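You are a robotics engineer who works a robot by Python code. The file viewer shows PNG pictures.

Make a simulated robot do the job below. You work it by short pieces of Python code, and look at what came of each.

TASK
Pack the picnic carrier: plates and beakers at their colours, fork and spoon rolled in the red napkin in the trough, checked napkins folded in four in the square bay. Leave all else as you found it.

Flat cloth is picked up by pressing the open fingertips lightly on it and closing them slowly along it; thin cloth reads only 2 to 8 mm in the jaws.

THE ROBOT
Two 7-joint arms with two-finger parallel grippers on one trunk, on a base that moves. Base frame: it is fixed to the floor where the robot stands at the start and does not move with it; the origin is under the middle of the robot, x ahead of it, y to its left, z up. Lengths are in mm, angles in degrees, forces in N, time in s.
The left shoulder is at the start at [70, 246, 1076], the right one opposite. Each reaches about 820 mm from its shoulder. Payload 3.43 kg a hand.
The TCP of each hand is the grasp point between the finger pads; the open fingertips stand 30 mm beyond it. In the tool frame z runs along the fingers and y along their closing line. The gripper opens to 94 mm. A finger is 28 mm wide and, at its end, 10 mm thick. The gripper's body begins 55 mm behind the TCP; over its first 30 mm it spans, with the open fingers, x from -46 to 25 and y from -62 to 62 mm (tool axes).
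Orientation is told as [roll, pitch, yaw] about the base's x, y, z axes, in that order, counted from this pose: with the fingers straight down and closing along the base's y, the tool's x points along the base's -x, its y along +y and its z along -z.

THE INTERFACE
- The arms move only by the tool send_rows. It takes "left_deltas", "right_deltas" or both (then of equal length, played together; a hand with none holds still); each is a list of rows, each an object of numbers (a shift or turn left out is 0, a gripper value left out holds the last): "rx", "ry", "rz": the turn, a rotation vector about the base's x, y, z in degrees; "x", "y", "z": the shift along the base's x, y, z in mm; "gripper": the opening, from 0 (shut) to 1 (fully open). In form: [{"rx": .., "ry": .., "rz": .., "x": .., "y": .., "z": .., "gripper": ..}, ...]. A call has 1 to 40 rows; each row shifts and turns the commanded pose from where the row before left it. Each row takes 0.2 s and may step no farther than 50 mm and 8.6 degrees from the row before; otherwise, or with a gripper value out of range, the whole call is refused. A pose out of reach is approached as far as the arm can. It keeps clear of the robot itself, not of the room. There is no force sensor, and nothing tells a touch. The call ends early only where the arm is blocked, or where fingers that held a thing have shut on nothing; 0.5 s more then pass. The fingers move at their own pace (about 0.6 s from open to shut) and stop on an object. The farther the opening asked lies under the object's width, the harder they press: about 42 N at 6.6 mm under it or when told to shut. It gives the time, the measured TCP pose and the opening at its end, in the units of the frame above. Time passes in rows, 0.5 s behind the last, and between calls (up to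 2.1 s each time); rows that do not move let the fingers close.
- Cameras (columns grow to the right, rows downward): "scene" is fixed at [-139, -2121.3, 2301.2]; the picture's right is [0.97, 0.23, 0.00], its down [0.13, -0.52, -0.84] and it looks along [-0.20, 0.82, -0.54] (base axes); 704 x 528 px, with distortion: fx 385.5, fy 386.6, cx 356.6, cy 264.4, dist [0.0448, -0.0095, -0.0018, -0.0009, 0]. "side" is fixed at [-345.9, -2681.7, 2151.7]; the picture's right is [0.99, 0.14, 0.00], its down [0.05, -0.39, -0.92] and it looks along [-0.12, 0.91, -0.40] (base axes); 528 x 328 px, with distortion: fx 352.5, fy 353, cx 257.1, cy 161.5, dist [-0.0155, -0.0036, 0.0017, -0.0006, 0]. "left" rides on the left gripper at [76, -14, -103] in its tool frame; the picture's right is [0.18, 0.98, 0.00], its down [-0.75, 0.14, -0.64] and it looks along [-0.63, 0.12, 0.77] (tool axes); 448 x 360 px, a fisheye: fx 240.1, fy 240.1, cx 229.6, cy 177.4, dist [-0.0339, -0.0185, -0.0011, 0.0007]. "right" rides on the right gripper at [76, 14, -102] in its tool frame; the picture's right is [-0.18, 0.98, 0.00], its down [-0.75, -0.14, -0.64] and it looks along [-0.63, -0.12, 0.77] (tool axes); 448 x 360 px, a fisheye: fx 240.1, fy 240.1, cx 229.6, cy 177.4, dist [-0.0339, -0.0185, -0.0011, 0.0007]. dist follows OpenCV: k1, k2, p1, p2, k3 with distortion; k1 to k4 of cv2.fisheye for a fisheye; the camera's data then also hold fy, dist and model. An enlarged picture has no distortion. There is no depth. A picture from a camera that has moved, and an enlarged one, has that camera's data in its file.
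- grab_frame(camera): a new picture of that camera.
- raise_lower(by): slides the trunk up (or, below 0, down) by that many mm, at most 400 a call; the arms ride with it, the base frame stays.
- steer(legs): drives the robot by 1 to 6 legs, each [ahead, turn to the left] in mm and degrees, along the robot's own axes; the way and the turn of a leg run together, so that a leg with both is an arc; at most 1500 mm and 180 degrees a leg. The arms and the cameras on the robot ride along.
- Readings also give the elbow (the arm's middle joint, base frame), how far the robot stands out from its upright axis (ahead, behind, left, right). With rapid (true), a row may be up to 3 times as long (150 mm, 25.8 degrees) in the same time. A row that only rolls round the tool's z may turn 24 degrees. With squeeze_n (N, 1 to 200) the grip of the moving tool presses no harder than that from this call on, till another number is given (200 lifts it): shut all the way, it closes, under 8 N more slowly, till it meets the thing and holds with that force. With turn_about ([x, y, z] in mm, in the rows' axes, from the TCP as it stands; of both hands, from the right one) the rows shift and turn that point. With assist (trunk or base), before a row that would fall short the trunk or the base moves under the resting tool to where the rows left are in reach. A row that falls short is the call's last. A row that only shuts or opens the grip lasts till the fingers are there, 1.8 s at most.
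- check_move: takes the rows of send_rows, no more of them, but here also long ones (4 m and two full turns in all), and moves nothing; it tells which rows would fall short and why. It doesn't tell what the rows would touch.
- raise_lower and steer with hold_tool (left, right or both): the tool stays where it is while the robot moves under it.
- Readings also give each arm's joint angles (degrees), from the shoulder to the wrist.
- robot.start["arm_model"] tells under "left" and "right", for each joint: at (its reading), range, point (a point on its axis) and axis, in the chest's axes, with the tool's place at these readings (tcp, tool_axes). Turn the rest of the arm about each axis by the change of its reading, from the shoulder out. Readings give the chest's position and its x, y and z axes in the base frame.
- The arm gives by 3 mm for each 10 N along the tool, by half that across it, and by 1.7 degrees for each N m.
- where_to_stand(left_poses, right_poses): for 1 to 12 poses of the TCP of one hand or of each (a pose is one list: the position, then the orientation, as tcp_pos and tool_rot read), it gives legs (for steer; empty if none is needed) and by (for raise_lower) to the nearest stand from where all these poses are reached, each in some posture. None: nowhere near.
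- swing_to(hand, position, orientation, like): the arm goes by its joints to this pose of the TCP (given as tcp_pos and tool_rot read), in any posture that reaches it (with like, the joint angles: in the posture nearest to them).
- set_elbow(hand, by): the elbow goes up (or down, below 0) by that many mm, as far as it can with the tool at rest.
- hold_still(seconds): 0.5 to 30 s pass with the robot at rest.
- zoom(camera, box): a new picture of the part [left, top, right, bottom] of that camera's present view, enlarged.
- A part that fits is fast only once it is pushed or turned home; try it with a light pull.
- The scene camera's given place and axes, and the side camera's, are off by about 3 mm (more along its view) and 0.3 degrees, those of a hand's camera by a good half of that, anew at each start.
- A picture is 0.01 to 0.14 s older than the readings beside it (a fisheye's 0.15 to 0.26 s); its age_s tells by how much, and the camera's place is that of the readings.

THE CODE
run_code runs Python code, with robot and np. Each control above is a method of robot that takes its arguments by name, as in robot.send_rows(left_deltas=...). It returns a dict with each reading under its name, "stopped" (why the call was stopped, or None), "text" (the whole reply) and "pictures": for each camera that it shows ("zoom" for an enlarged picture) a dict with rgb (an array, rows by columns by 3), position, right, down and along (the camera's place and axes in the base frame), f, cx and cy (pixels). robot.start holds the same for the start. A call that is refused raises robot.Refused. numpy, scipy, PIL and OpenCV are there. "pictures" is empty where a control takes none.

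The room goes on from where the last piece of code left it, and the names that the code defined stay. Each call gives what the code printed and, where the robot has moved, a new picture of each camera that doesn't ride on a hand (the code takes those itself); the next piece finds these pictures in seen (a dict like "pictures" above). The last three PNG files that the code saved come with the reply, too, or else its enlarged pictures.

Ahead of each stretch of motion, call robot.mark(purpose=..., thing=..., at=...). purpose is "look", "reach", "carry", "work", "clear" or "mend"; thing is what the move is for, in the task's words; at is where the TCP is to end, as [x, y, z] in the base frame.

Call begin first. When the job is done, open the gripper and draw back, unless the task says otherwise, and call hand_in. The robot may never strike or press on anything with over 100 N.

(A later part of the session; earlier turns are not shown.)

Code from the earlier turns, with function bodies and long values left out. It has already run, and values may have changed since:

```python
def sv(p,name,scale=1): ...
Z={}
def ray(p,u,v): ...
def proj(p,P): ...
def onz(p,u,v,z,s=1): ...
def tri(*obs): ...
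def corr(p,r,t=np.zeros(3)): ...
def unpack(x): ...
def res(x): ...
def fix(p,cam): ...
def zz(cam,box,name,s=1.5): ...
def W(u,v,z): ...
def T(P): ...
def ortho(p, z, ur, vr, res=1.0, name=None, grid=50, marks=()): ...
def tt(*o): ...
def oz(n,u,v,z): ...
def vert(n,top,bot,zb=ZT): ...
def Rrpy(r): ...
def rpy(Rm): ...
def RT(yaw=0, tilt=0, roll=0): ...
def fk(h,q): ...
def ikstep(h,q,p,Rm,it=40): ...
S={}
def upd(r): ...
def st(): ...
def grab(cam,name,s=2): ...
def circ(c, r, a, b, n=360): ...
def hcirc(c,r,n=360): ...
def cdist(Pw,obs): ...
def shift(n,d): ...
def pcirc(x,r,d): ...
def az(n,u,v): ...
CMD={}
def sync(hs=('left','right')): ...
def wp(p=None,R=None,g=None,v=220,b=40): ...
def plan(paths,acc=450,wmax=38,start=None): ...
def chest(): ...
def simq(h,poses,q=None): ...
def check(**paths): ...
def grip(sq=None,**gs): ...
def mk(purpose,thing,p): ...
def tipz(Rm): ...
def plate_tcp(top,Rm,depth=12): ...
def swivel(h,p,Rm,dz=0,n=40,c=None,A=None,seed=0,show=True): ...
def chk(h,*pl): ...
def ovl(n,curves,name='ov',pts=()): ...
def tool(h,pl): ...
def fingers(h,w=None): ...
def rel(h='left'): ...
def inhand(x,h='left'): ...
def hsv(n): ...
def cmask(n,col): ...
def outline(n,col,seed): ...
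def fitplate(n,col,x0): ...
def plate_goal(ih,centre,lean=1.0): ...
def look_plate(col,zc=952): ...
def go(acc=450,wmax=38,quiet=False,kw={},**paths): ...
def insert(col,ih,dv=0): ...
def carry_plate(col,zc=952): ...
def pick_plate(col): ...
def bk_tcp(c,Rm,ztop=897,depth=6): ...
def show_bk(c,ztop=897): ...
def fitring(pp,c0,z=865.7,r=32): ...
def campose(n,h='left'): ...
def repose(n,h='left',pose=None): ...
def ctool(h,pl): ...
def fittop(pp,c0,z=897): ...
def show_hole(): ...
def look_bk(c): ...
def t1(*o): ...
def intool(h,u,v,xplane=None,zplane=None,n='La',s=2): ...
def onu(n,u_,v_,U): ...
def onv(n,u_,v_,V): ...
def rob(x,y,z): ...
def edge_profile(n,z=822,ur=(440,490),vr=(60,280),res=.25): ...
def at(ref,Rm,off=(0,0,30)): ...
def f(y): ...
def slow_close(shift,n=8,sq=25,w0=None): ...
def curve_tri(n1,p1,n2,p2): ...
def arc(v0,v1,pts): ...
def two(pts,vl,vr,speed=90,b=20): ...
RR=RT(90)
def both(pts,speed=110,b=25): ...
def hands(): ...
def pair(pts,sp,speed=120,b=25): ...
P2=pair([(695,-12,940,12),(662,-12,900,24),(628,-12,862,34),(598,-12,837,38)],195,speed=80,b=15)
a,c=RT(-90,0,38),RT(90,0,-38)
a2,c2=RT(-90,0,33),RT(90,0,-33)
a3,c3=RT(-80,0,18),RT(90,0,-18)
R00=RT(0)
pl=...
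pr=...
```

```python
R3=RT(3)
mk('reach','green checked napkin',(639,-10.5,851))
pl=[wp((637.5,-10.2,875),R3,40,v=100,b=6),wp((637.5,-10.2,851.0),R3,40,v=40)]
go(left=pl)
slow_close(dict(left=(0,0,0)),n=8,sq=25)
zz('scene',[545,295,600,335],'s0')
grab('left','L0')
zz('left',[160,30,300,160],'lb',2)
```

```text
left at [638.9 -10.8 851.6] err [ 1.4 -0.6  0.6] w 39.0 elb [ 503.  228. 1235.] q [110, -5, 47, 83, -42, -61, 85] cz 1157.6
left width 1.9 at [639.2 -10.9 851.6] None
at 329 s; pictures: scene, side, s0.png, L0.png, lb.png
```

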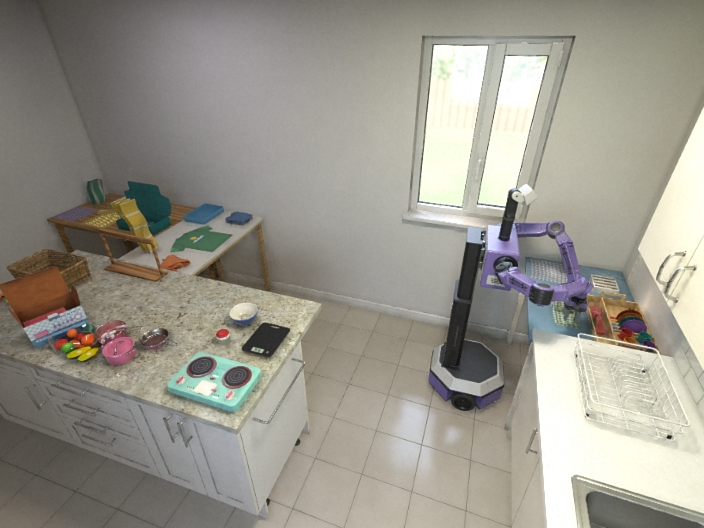

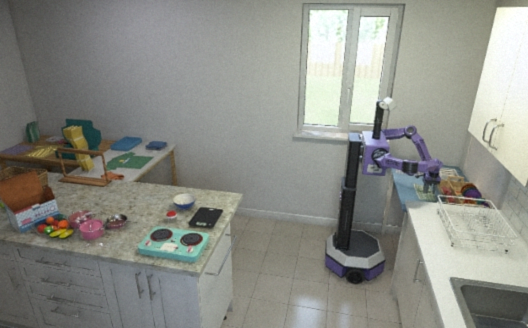

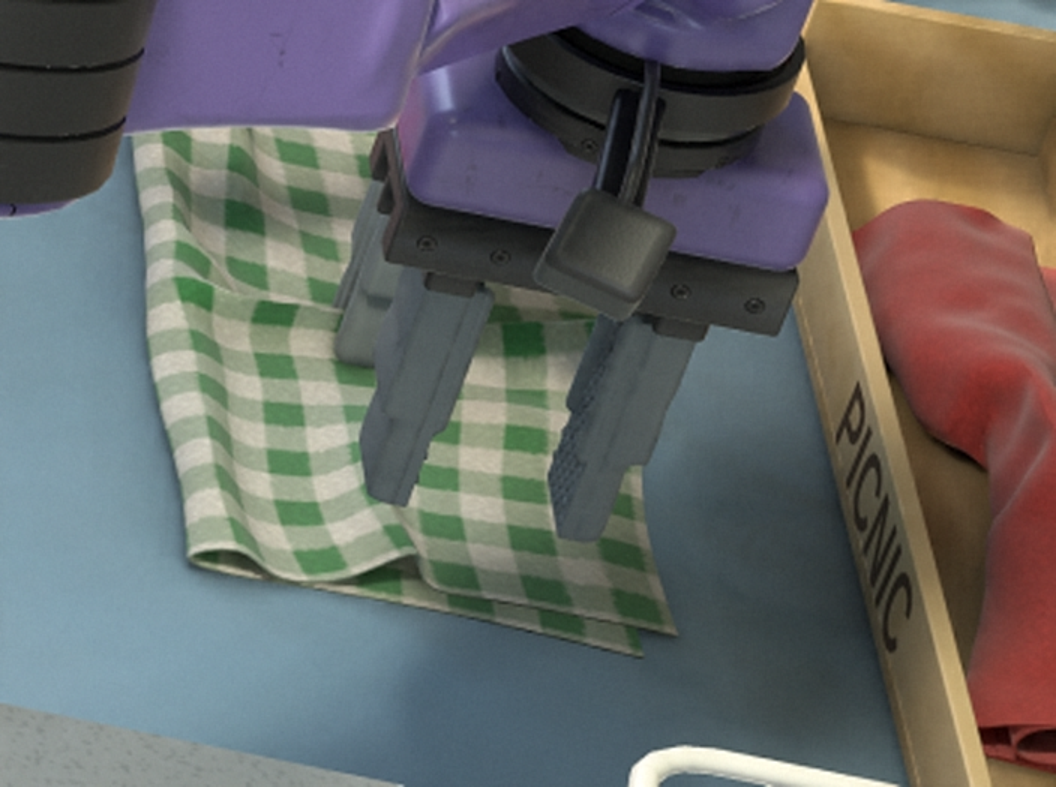

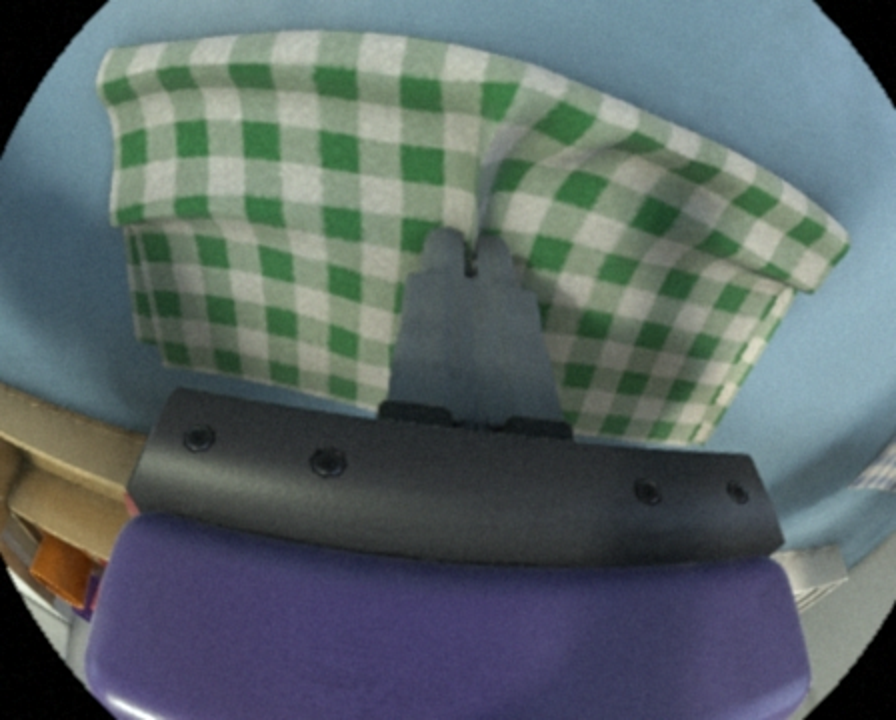

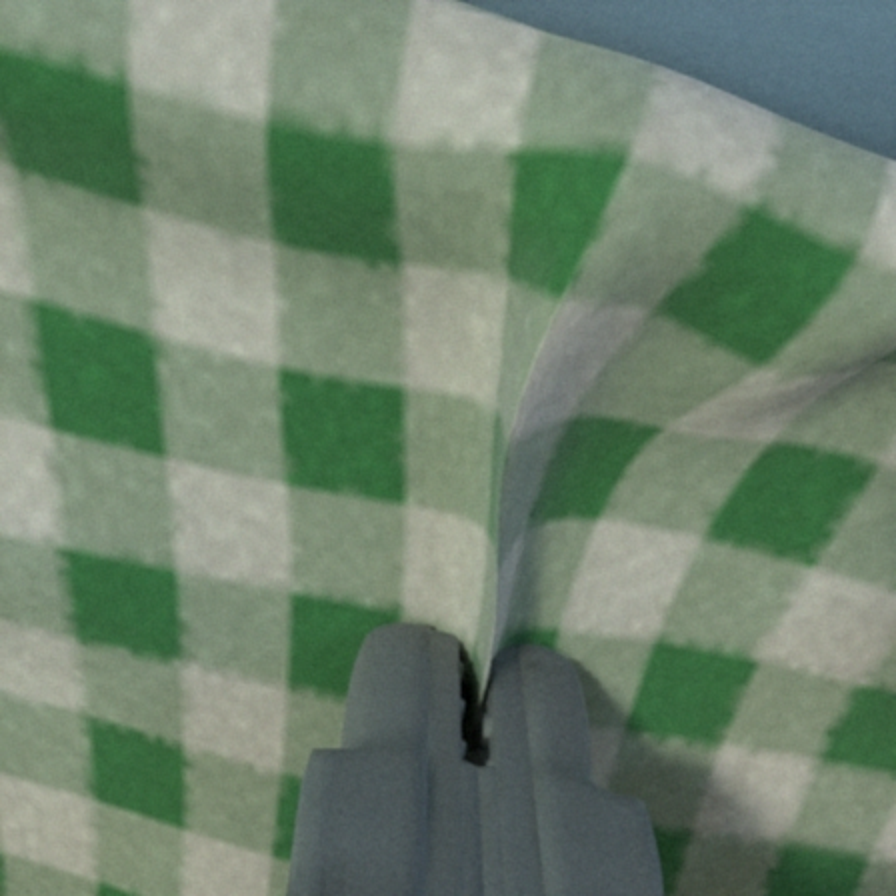

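```python
repose('L0','left',(np.array(S['left_tcp_pos']),Rrpy(S['left_tool_rot'])))
ortho(Z['L0'],823,(540,760),(-180,160),0.35,'oa',grid=20)
ortho(Z['s0'],823,(540,760),(-180,160),0.35,'ob',grid=20)
```

```text
at 329 s; pictures: oa.png, ob.png
```

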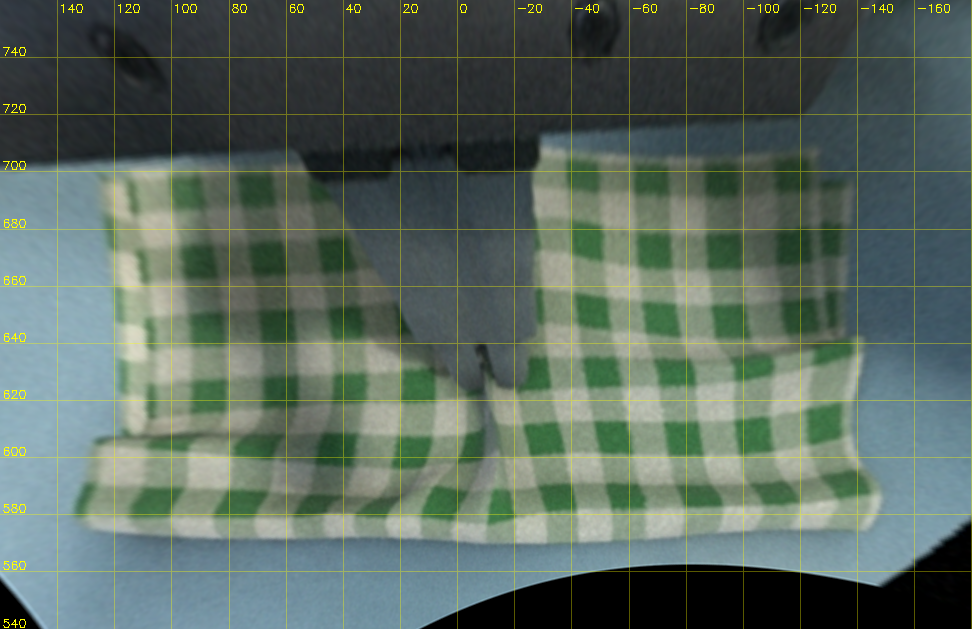

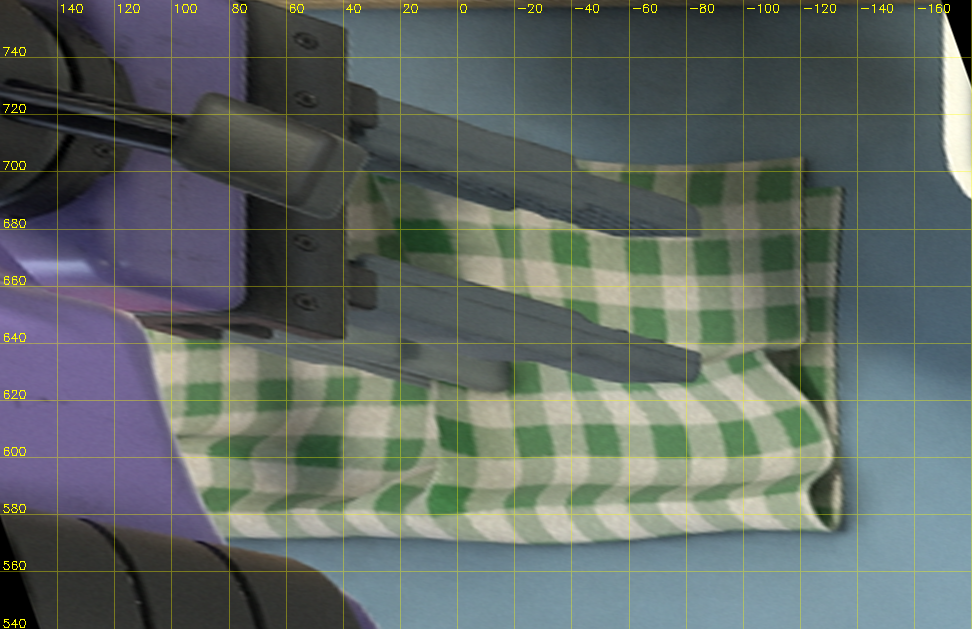

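```python
mk('mend','green checked napkin',(639,-10.5,851))
rows=[dict(x=0,gripper=g/94.1) for g in (13,19,26,33,38)]+[dict(z=3.5,gripper=39/94.1),dict(z=0,gripper=50/94.1),dict(z=0,gripper=50/94.1),dict(z=-3.5),dict(z=-2.6),dict(z=0)]
r=upd(robot.send_rows(left_deltas=rows)); CMD['left']=(CMD['left'][0]+[0,0,-2.6],CMD['left'][1],50/94.1)
st()
grab('left','L0')
repose('L0','left',(np.array(S['left_tcp_pos']),Rrpy(S['left_tool_rot'])))
ortho(Z['L0'],823,(540,760),(-180,160),0.35,'oa',grid=20)
```

```text
left T [638.9 -10.2 851.4] rot [0.0, -0.3, -2.7] w 50.2 elb [ 504.  230. 1233.] q [109, -4, 48, 83, -43, -61, 86]
right T [ 614.4 -230.3  964.6] rot [-0.1, 0.0, 84.3] w 35.8 elb [ 398. -478. 1224.] q [124, 64, 52, 120, -54, -92, -9]
base [167.   7.] 3.1 chest z 1156.8 t 336.5 stopped None
at 337 s; pictures: scene, side, L0.png, oa.png
```

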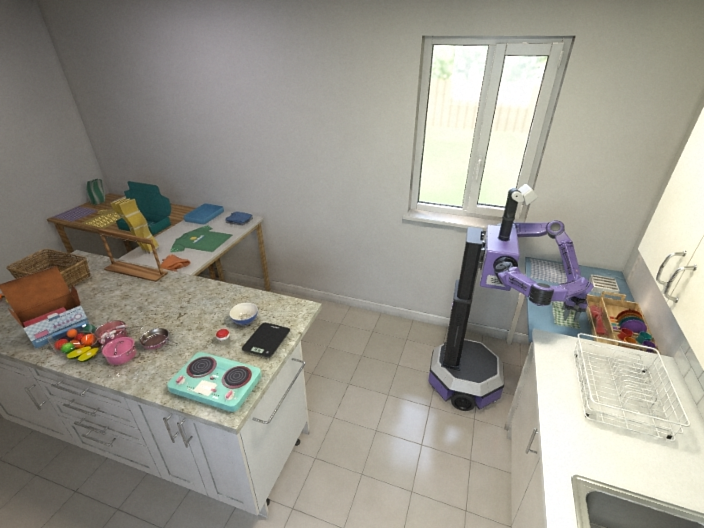

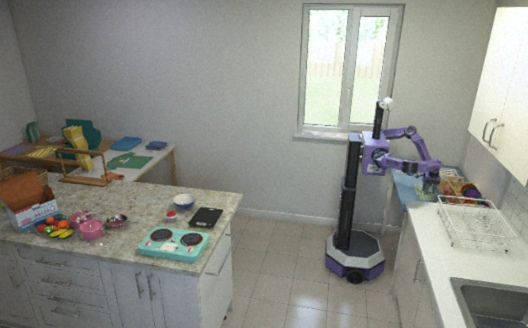

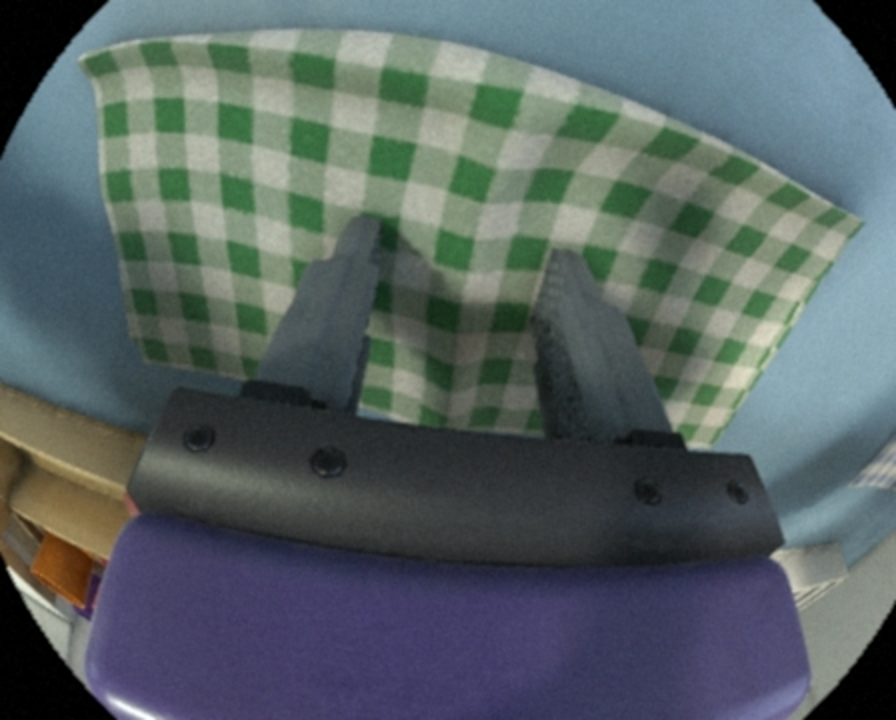

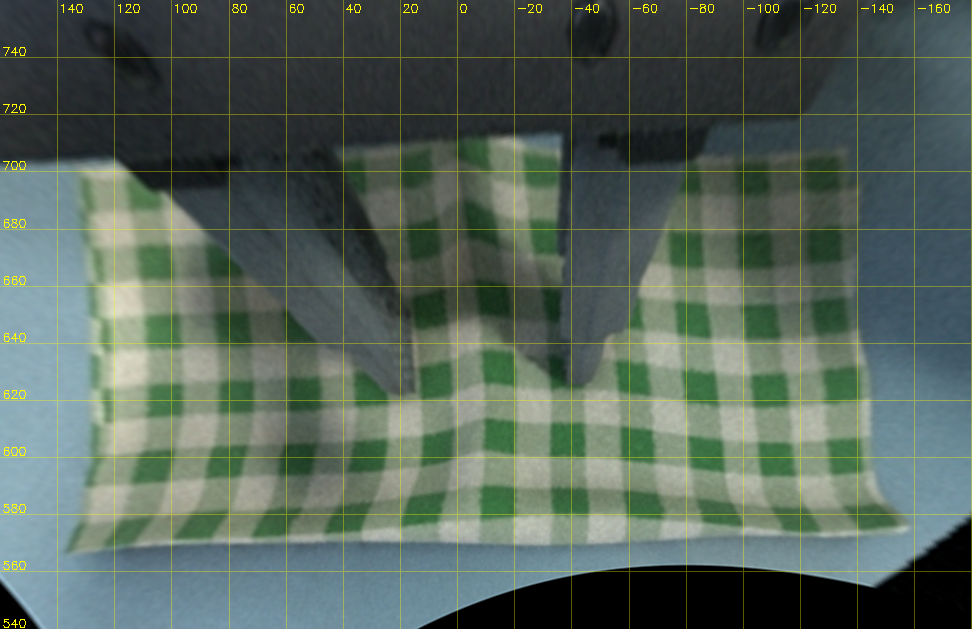

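```python
slow_close(dict(left=(0,0,0)),n=16,sq=35)
grab('left','L0')
repose('L0','left',(np.array(S['left_tcp_pos']),Rrpy(S['left_tool_rot'])))
zz('scene',[545,295,600,335],'s0')
ortho(Z['L0'],823,(540,760),(-180,160),0.35,'oa',grid=20)
```

```text
left width 8.0 at [638.7 -12.  851.5] None
at 343 s; pictures: scene, side, L0.png, s0.png, oa.png
```

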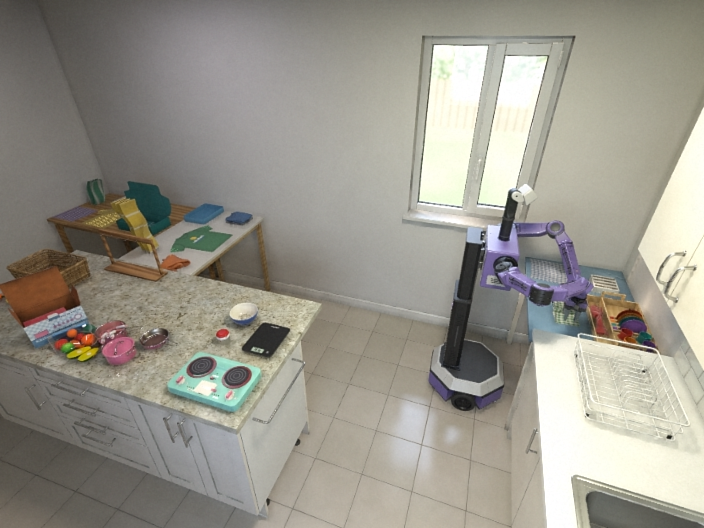

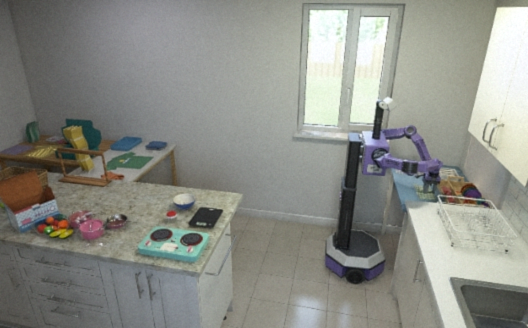

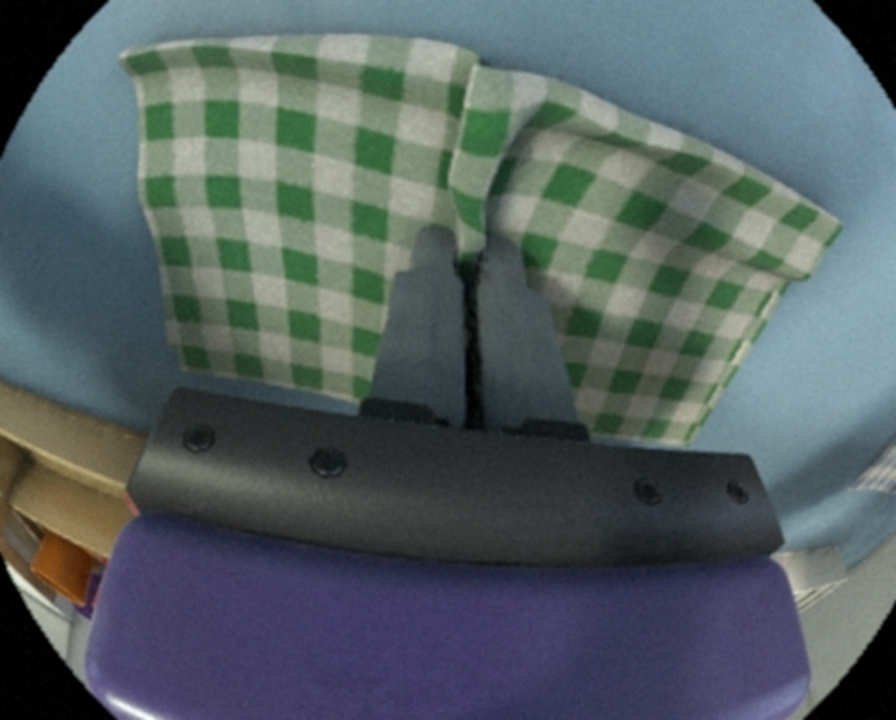

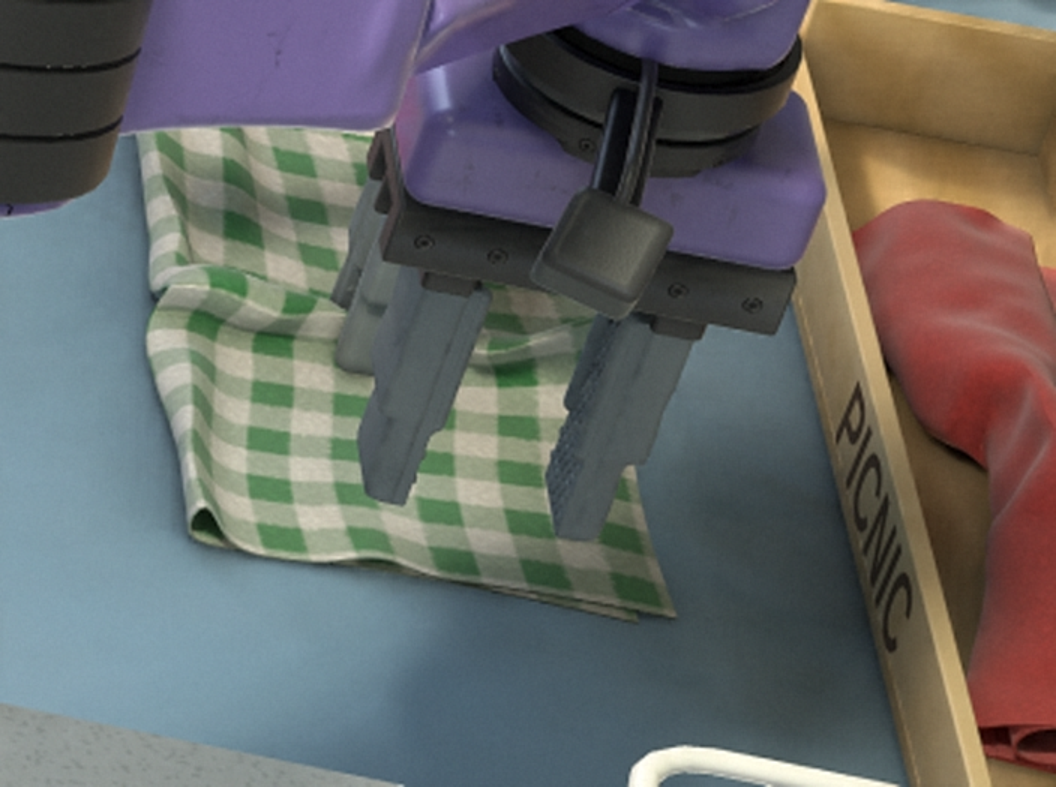

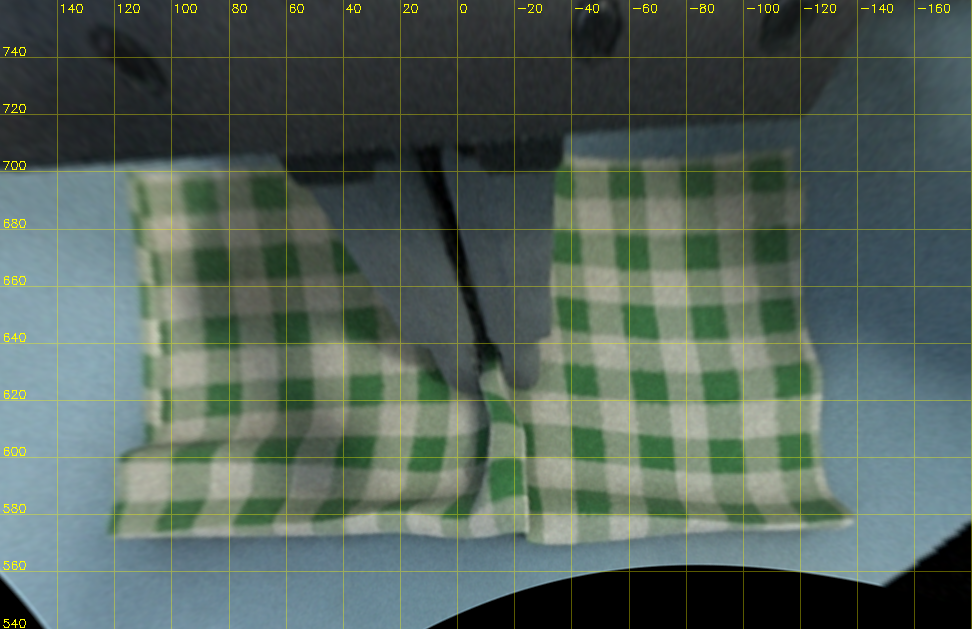

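```python
mk('work','fold green checked napkin',(690,30,1005))
l0=rel('left')
pl=[wp(l0+[0,0,6],R3,v=12,b=0),wp(l0+[0,0,70],R3,v=70,b=20),wp(l0+[0,0,125],RT(0),v=90,b=15),wp((690,30,1005),RT(-40),v=100)]
check(left=pl)
go(left=pl)
zz('scene',[550,265,620,325],'s0')
grab('left','L0')
zz('side',[405,155,460,200],'sd')
```

```text
left rows 18 qmin [109.  -4.  47.  79. -43. -89.  43.] qmax [121.   9.  64.  87. -32. -61.  86.] err 0.2 elbow v 229.0 290.0 z 1233.0
every row is in reach
left at [ 692.1   30.1 1003.8] err [ 2.1  0.1 -1.2] w 2.6 elb [ 490.  290. 1266.] q [115, 9, 63, 78, -34, -89, 43] cz 1156.3
at 347 s; pictures: scene, side, s0.png, L0.png, sd.png
```

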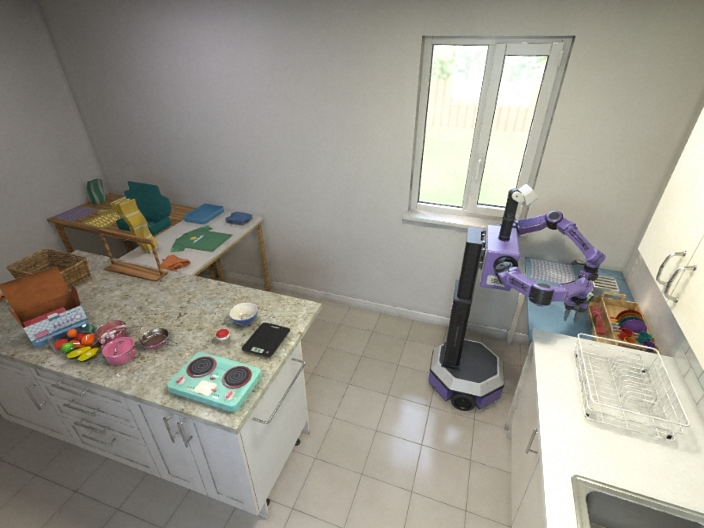

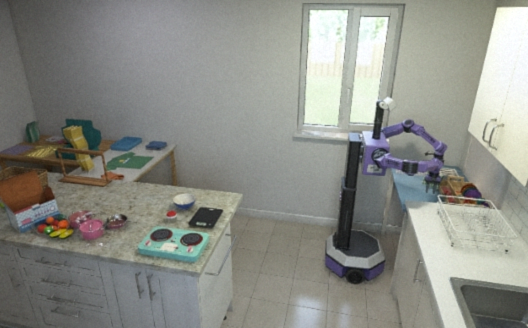

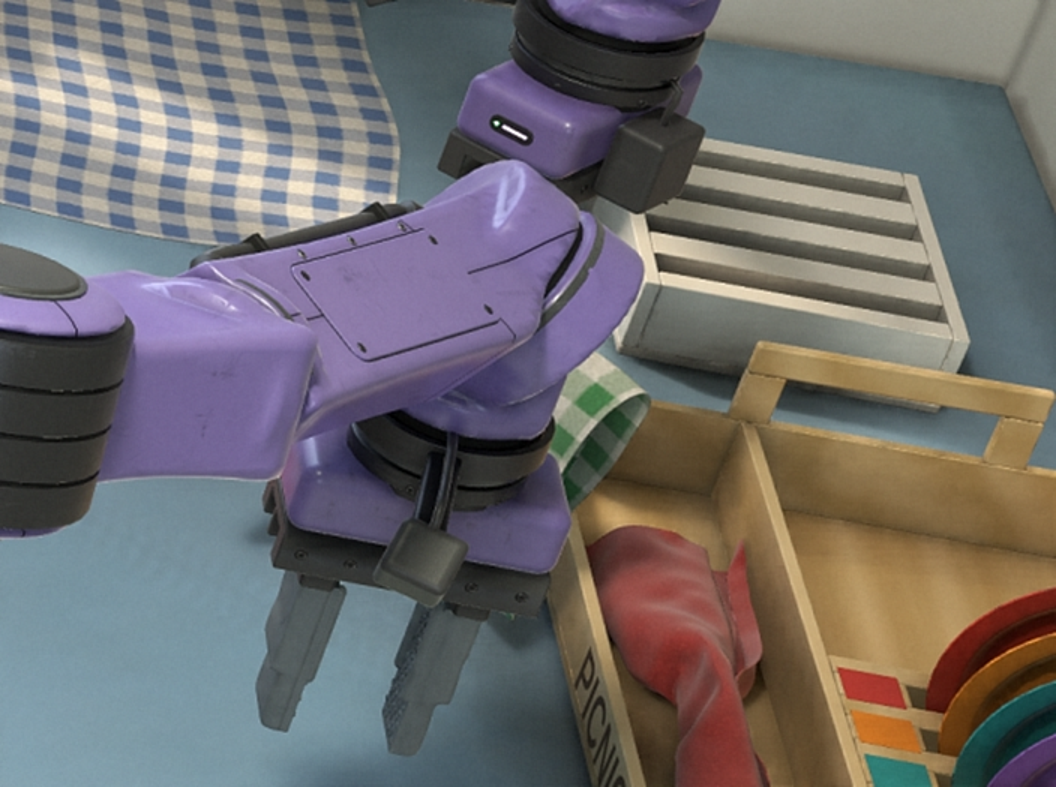

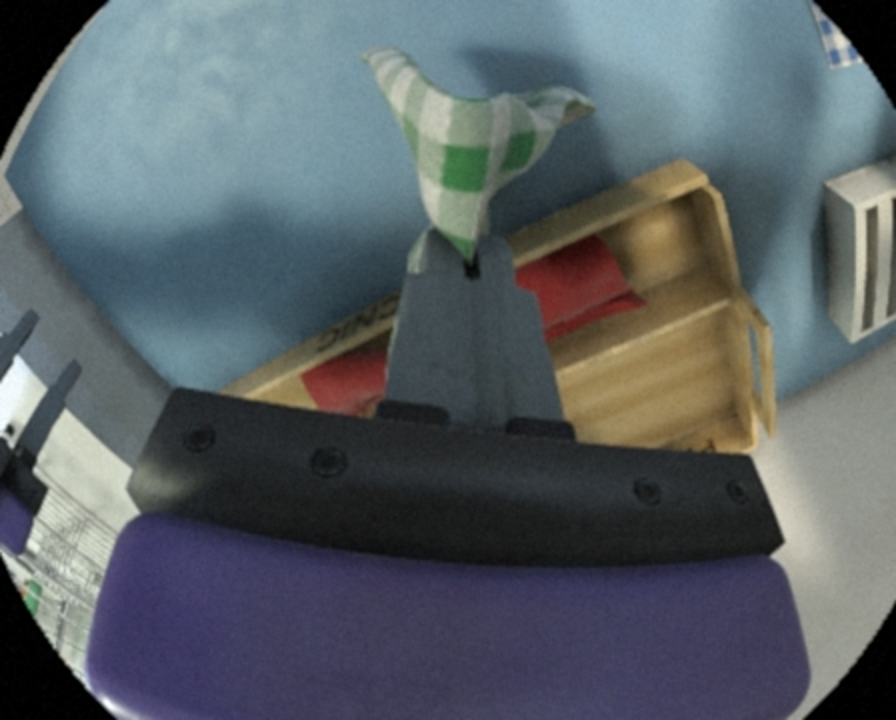

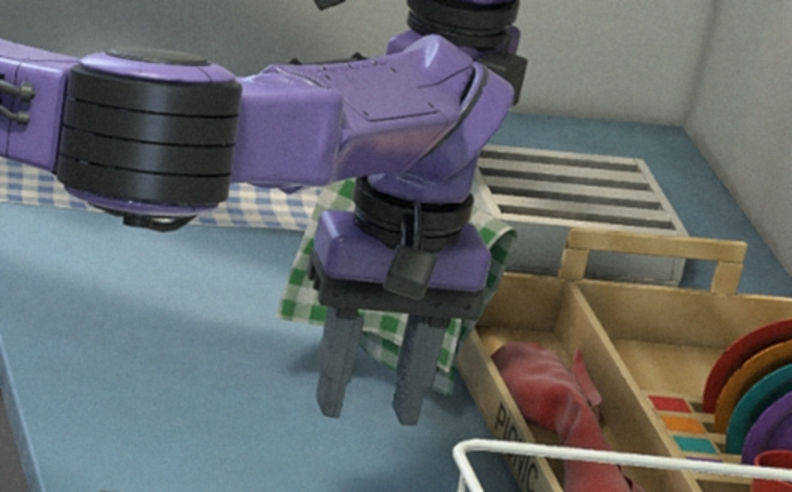

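```python
A50=RT(-90,0,50)
pl=[wp(at((760,60,1030),RT(-75,0,18)),RT(-75,0,18),v=130,b=40),wp(at((900,70,1035),RT(-90,0,42)),RT(-90,0,42),v=130,b=25),wp(at((945,70,1020),A50),A50,v=80)]
check(left=pl)
mk('carry','green checked napkin',(880,70,890))
go(left=pl)
zz('scene',[590,265,660,330],'s0')
grab('left','L0')
zz('side',[435,155,490,200],'sd')
```

```text
left rows 15 qmin [103.   5.  64.  54. -95. -92. -13.] qmax [116.  11.  69.  79. -35. -55.  41.] err 0.1 elbow v 269.0 301.0 z 1209.0
every row is in reach
left at [ 923.8   70.  1038. ] err [ 1.8  0.  -1.3] w 2.6 elb [ 510.  266. 1207.] q [103, 4, 66, 53, -94, -55, -14] cz 1155.6
at 351 s; pictures: scene, side, s0.png, L0.png, sd.png
```

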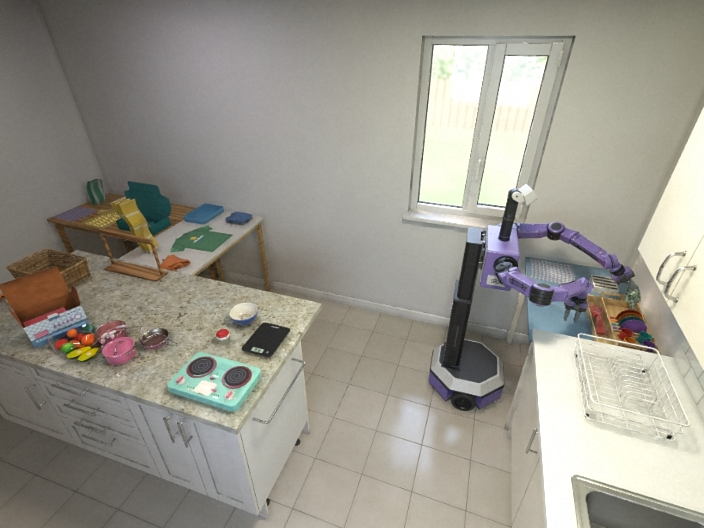

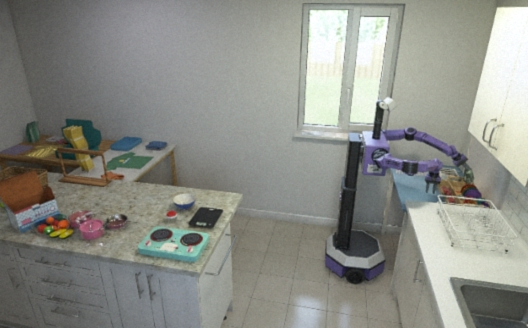

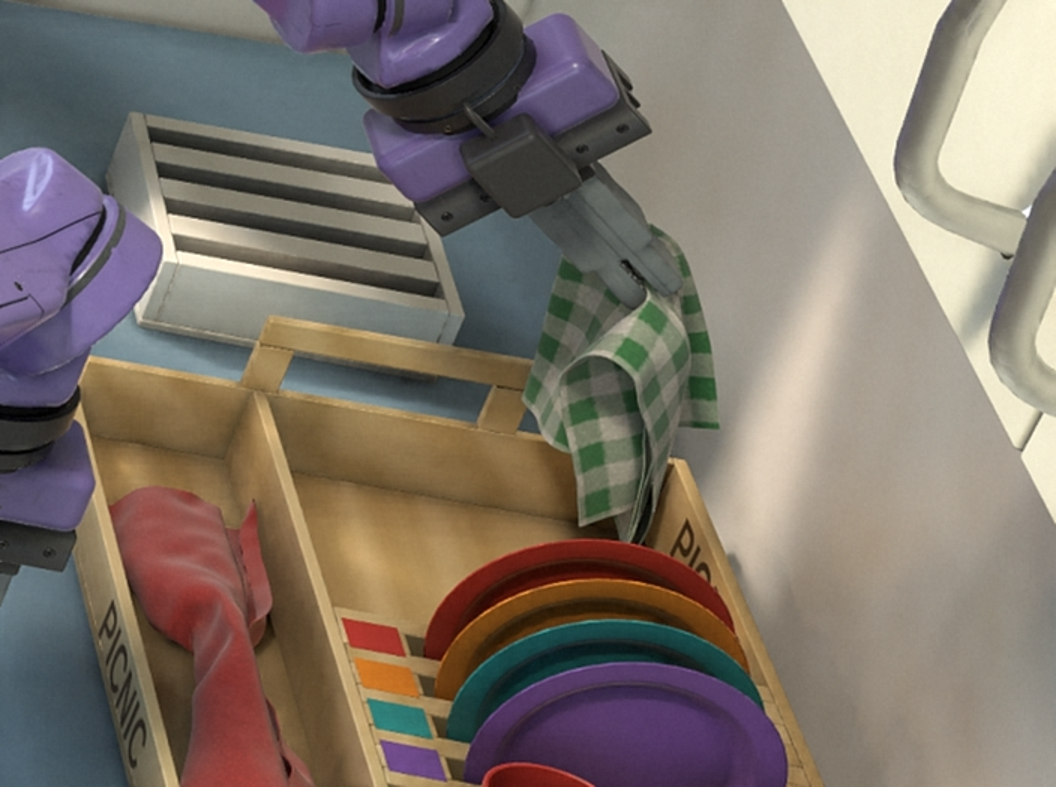

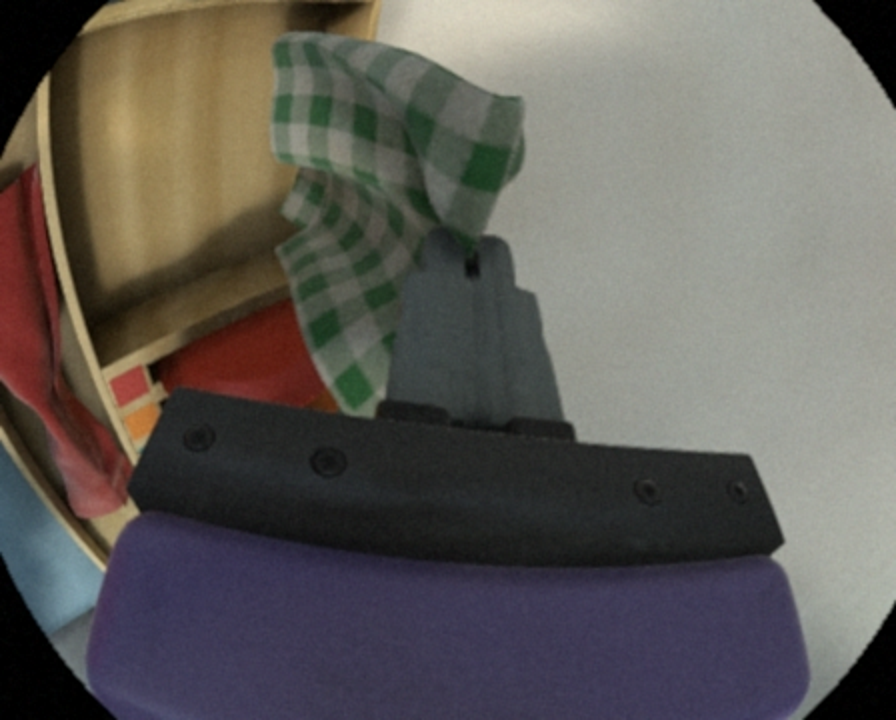

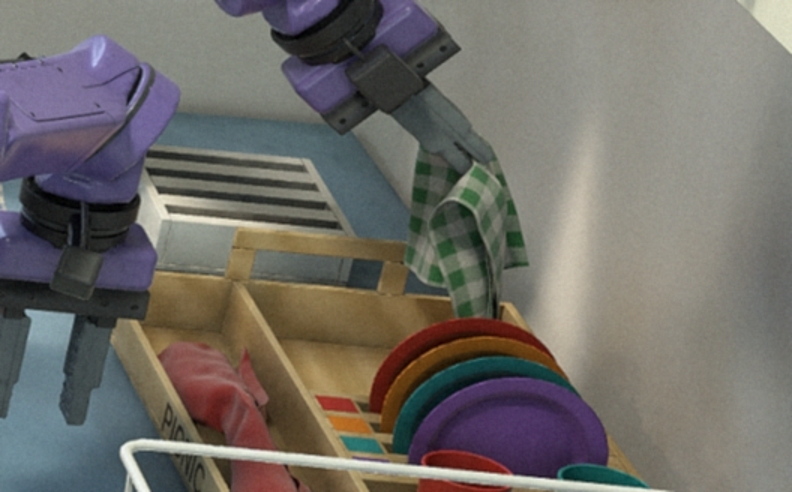

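```python
repose('L0','left',(np.array(S['left_tcp_pos']),Rrpy(S['left_tool_rot'])))
print(tt(('s0',523,400),('sd',405,262)), tt(('s0',718,428),('sd',528,265)))
for px in [(275,42),(273,158),(283,210),(278,248),(522,98),(350,415)]:
    print(px,[t1(('L0',)+px,('s0',)+q) for q in [(523,400),(718,428),(581,525),(548,445),(562,378)]])
zz('scene',[620,280,645,312],'s1')
zz('left',[120,5,290,215],'lb',2)
```

```text
(array([935., 122., 914.]), [0.3, 0.3]) (array([1009.,  107.,  927.]), [0.1, 0.1])
(275, 42) [(array([939.1, 132.9, 908. ]), [0.3, 0.3]), (array([986.1, 128.8, 897.7]), [35.7, 35.7]), (array([979.4, 128.4, 844.2]), [3.6, 3.6]), (array([954.5, 131.2, 885.2]), [1.9, 1.9]), (array([942.6, 133. , 919.8]), [8.6, 8.6])]
(273, 158) [(array([923.9,  88.4, 936.5]), [2.4, 2.4]), (array([968.3,  77.9, 929.5]), [32.5, 32.5]), (array([957.8,  68.7, 884.2]), [0.7, 0.7]), (array([937. ,  81.2, 917.7]), [0.5, 0.5]), (array([928.1,  90.3, 946.7]), [6.4, 6.4])]
(283, 210) [(array([919.3,  71.5, 948.2]), [4.7, 4.7]), (array([963.2,  58.2, 942.2]), [29.5, 29.5]), (array([951.5,  46.1, 900.4]), [2.4, 2.4]), (array([931.8,  62.2, 931.1]), [3.1, 3.1]), (array([923.8,  73.9, 957.7]), [4.1, 4.1])]
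(278, 248) [(array([914.1,  59.8, 954.9]), [3.8, 3.8]), (array([956.7,  44.7, 950.3]), [30.3, 30.3]), (array([944.3,  30.7, 909.7]), [1.2, 1.2]), (array([925.8,  49.1, 938.7]), [2.1, 2.1]), (array([918.7,  62.7, 964.2]), [4.9, 4.9])]
(522, 98) [(array([950.5, 110.6, 968.9]), [48.5, 48.5]), (array([1020.6,  109.2,  951.2]), [25.9, 25.9]), (array([995.7,  98.5, 926.5]), [61.9, 61.9]), (array([968.2, 106.3, 953.4]), [52.7, 52.7]), (array([958.9, 113. , 974.1]), [39.2, 39.2])]
(350, 415) [(array([903.9,   9.9, 994.1]), [15.9, 15.9]), (array([945.7, -16.9, 993.9]), [15.0, 15.0]), (array([929.9, -35.3, 963.1]), [17.4, 17.4]), (array([914.2,  -6.8, 983. ]), [15.7, 15.7]), (array([ 909.2,   13.5, 1001.4]), [7.0, 7.0])]
at 351 s; pictures: s1.png, lb.png
```

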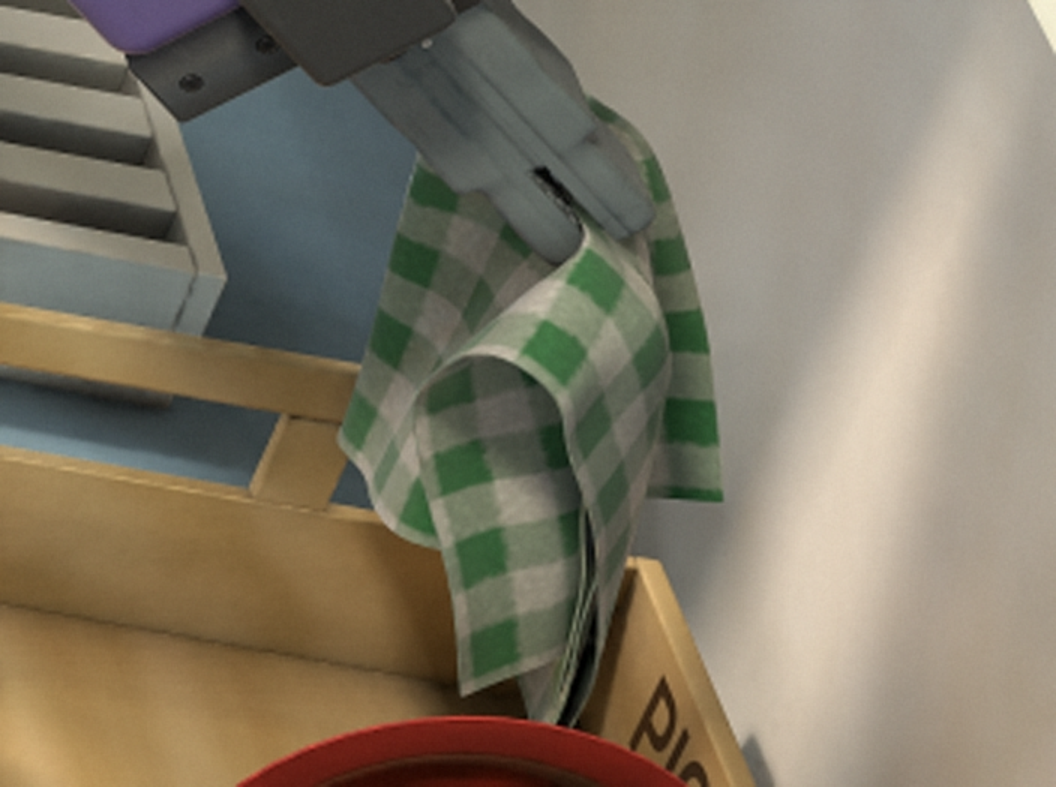

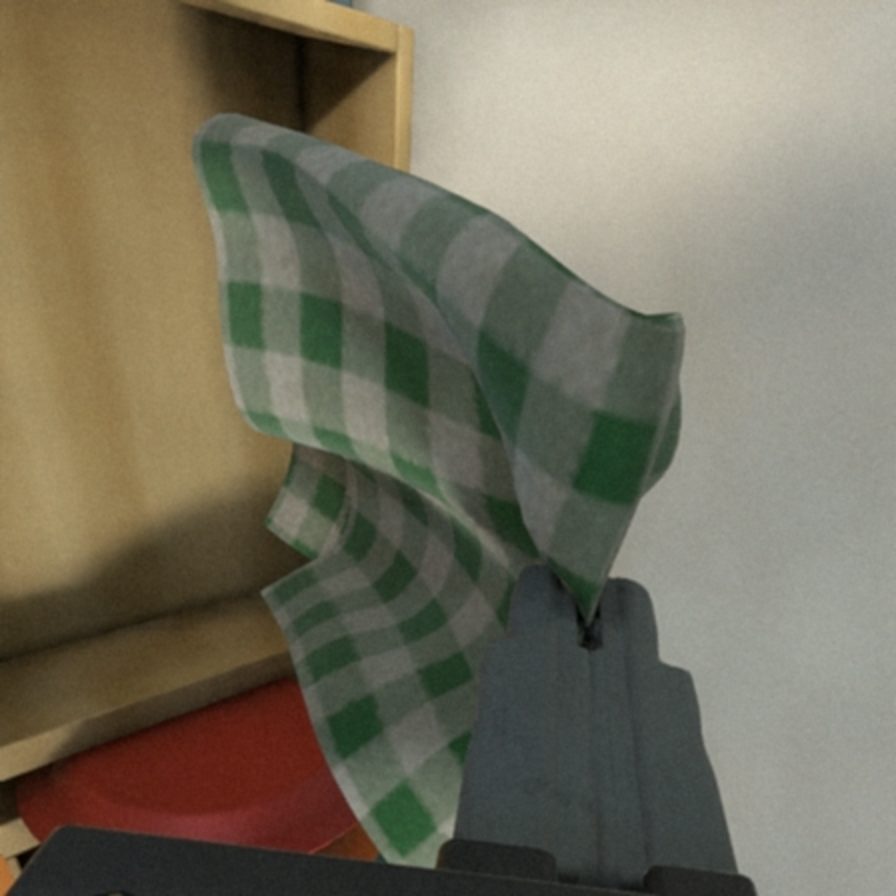

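```python
def lp(u_,v_,z_,ro,**k): 
    a=RT(-90,0,ro); return wp(at((u_,v_,z_),a),a,**k)
pl=[lp(860,45,1035,35,v=150,b=30),lp(735,-25,1025,12,v=150,b=25),lp(708,-35,965,10,v=110,b=15),lp(672,-35,915,18,v=90,b=15),lp(625,-35,868,28,v=80,b=15),lp(590,-35,842,33,v=70,b=10),lp(540,-35,840,33,v=60)]
check(left=pl)
```

```text
left rows 28 qmin [104.  -8.  55.  56. -96. -94. -13.] qmax [112.   8.  74. 118. -48. -57.  65.] err 0.1 elbow v 207.0 283.0 z 1213.0
every row is in reach
at 351 s; pictures: scene, side
```

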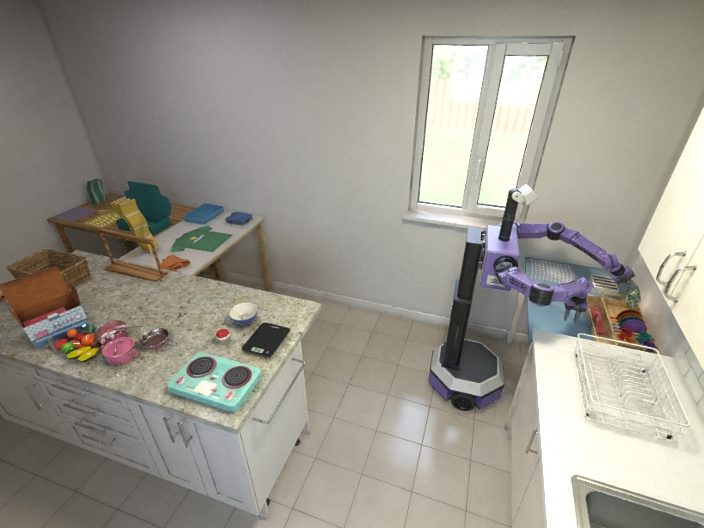

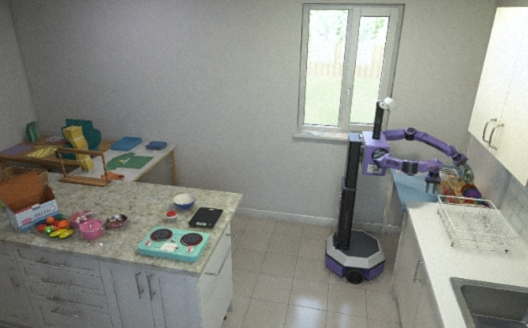

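```python
mk('work','fold green checked napkin',(524,-35,865))
go(left=pl)
zz('scene',[530,285,600,335],'s0')
grab('left','L0')
grab('right','R0')
```

```text
left at [525.6 -35.7 864.3] err [ 2.  -0.7 -0.9] w 2.6 elb [ 498.  208. 1242.] q [111, -8, 56, 117, -95, -80, 64] cz 1156.5
at 357 s; pictures: scene, side, s0.png, L0.png, R0.png
```

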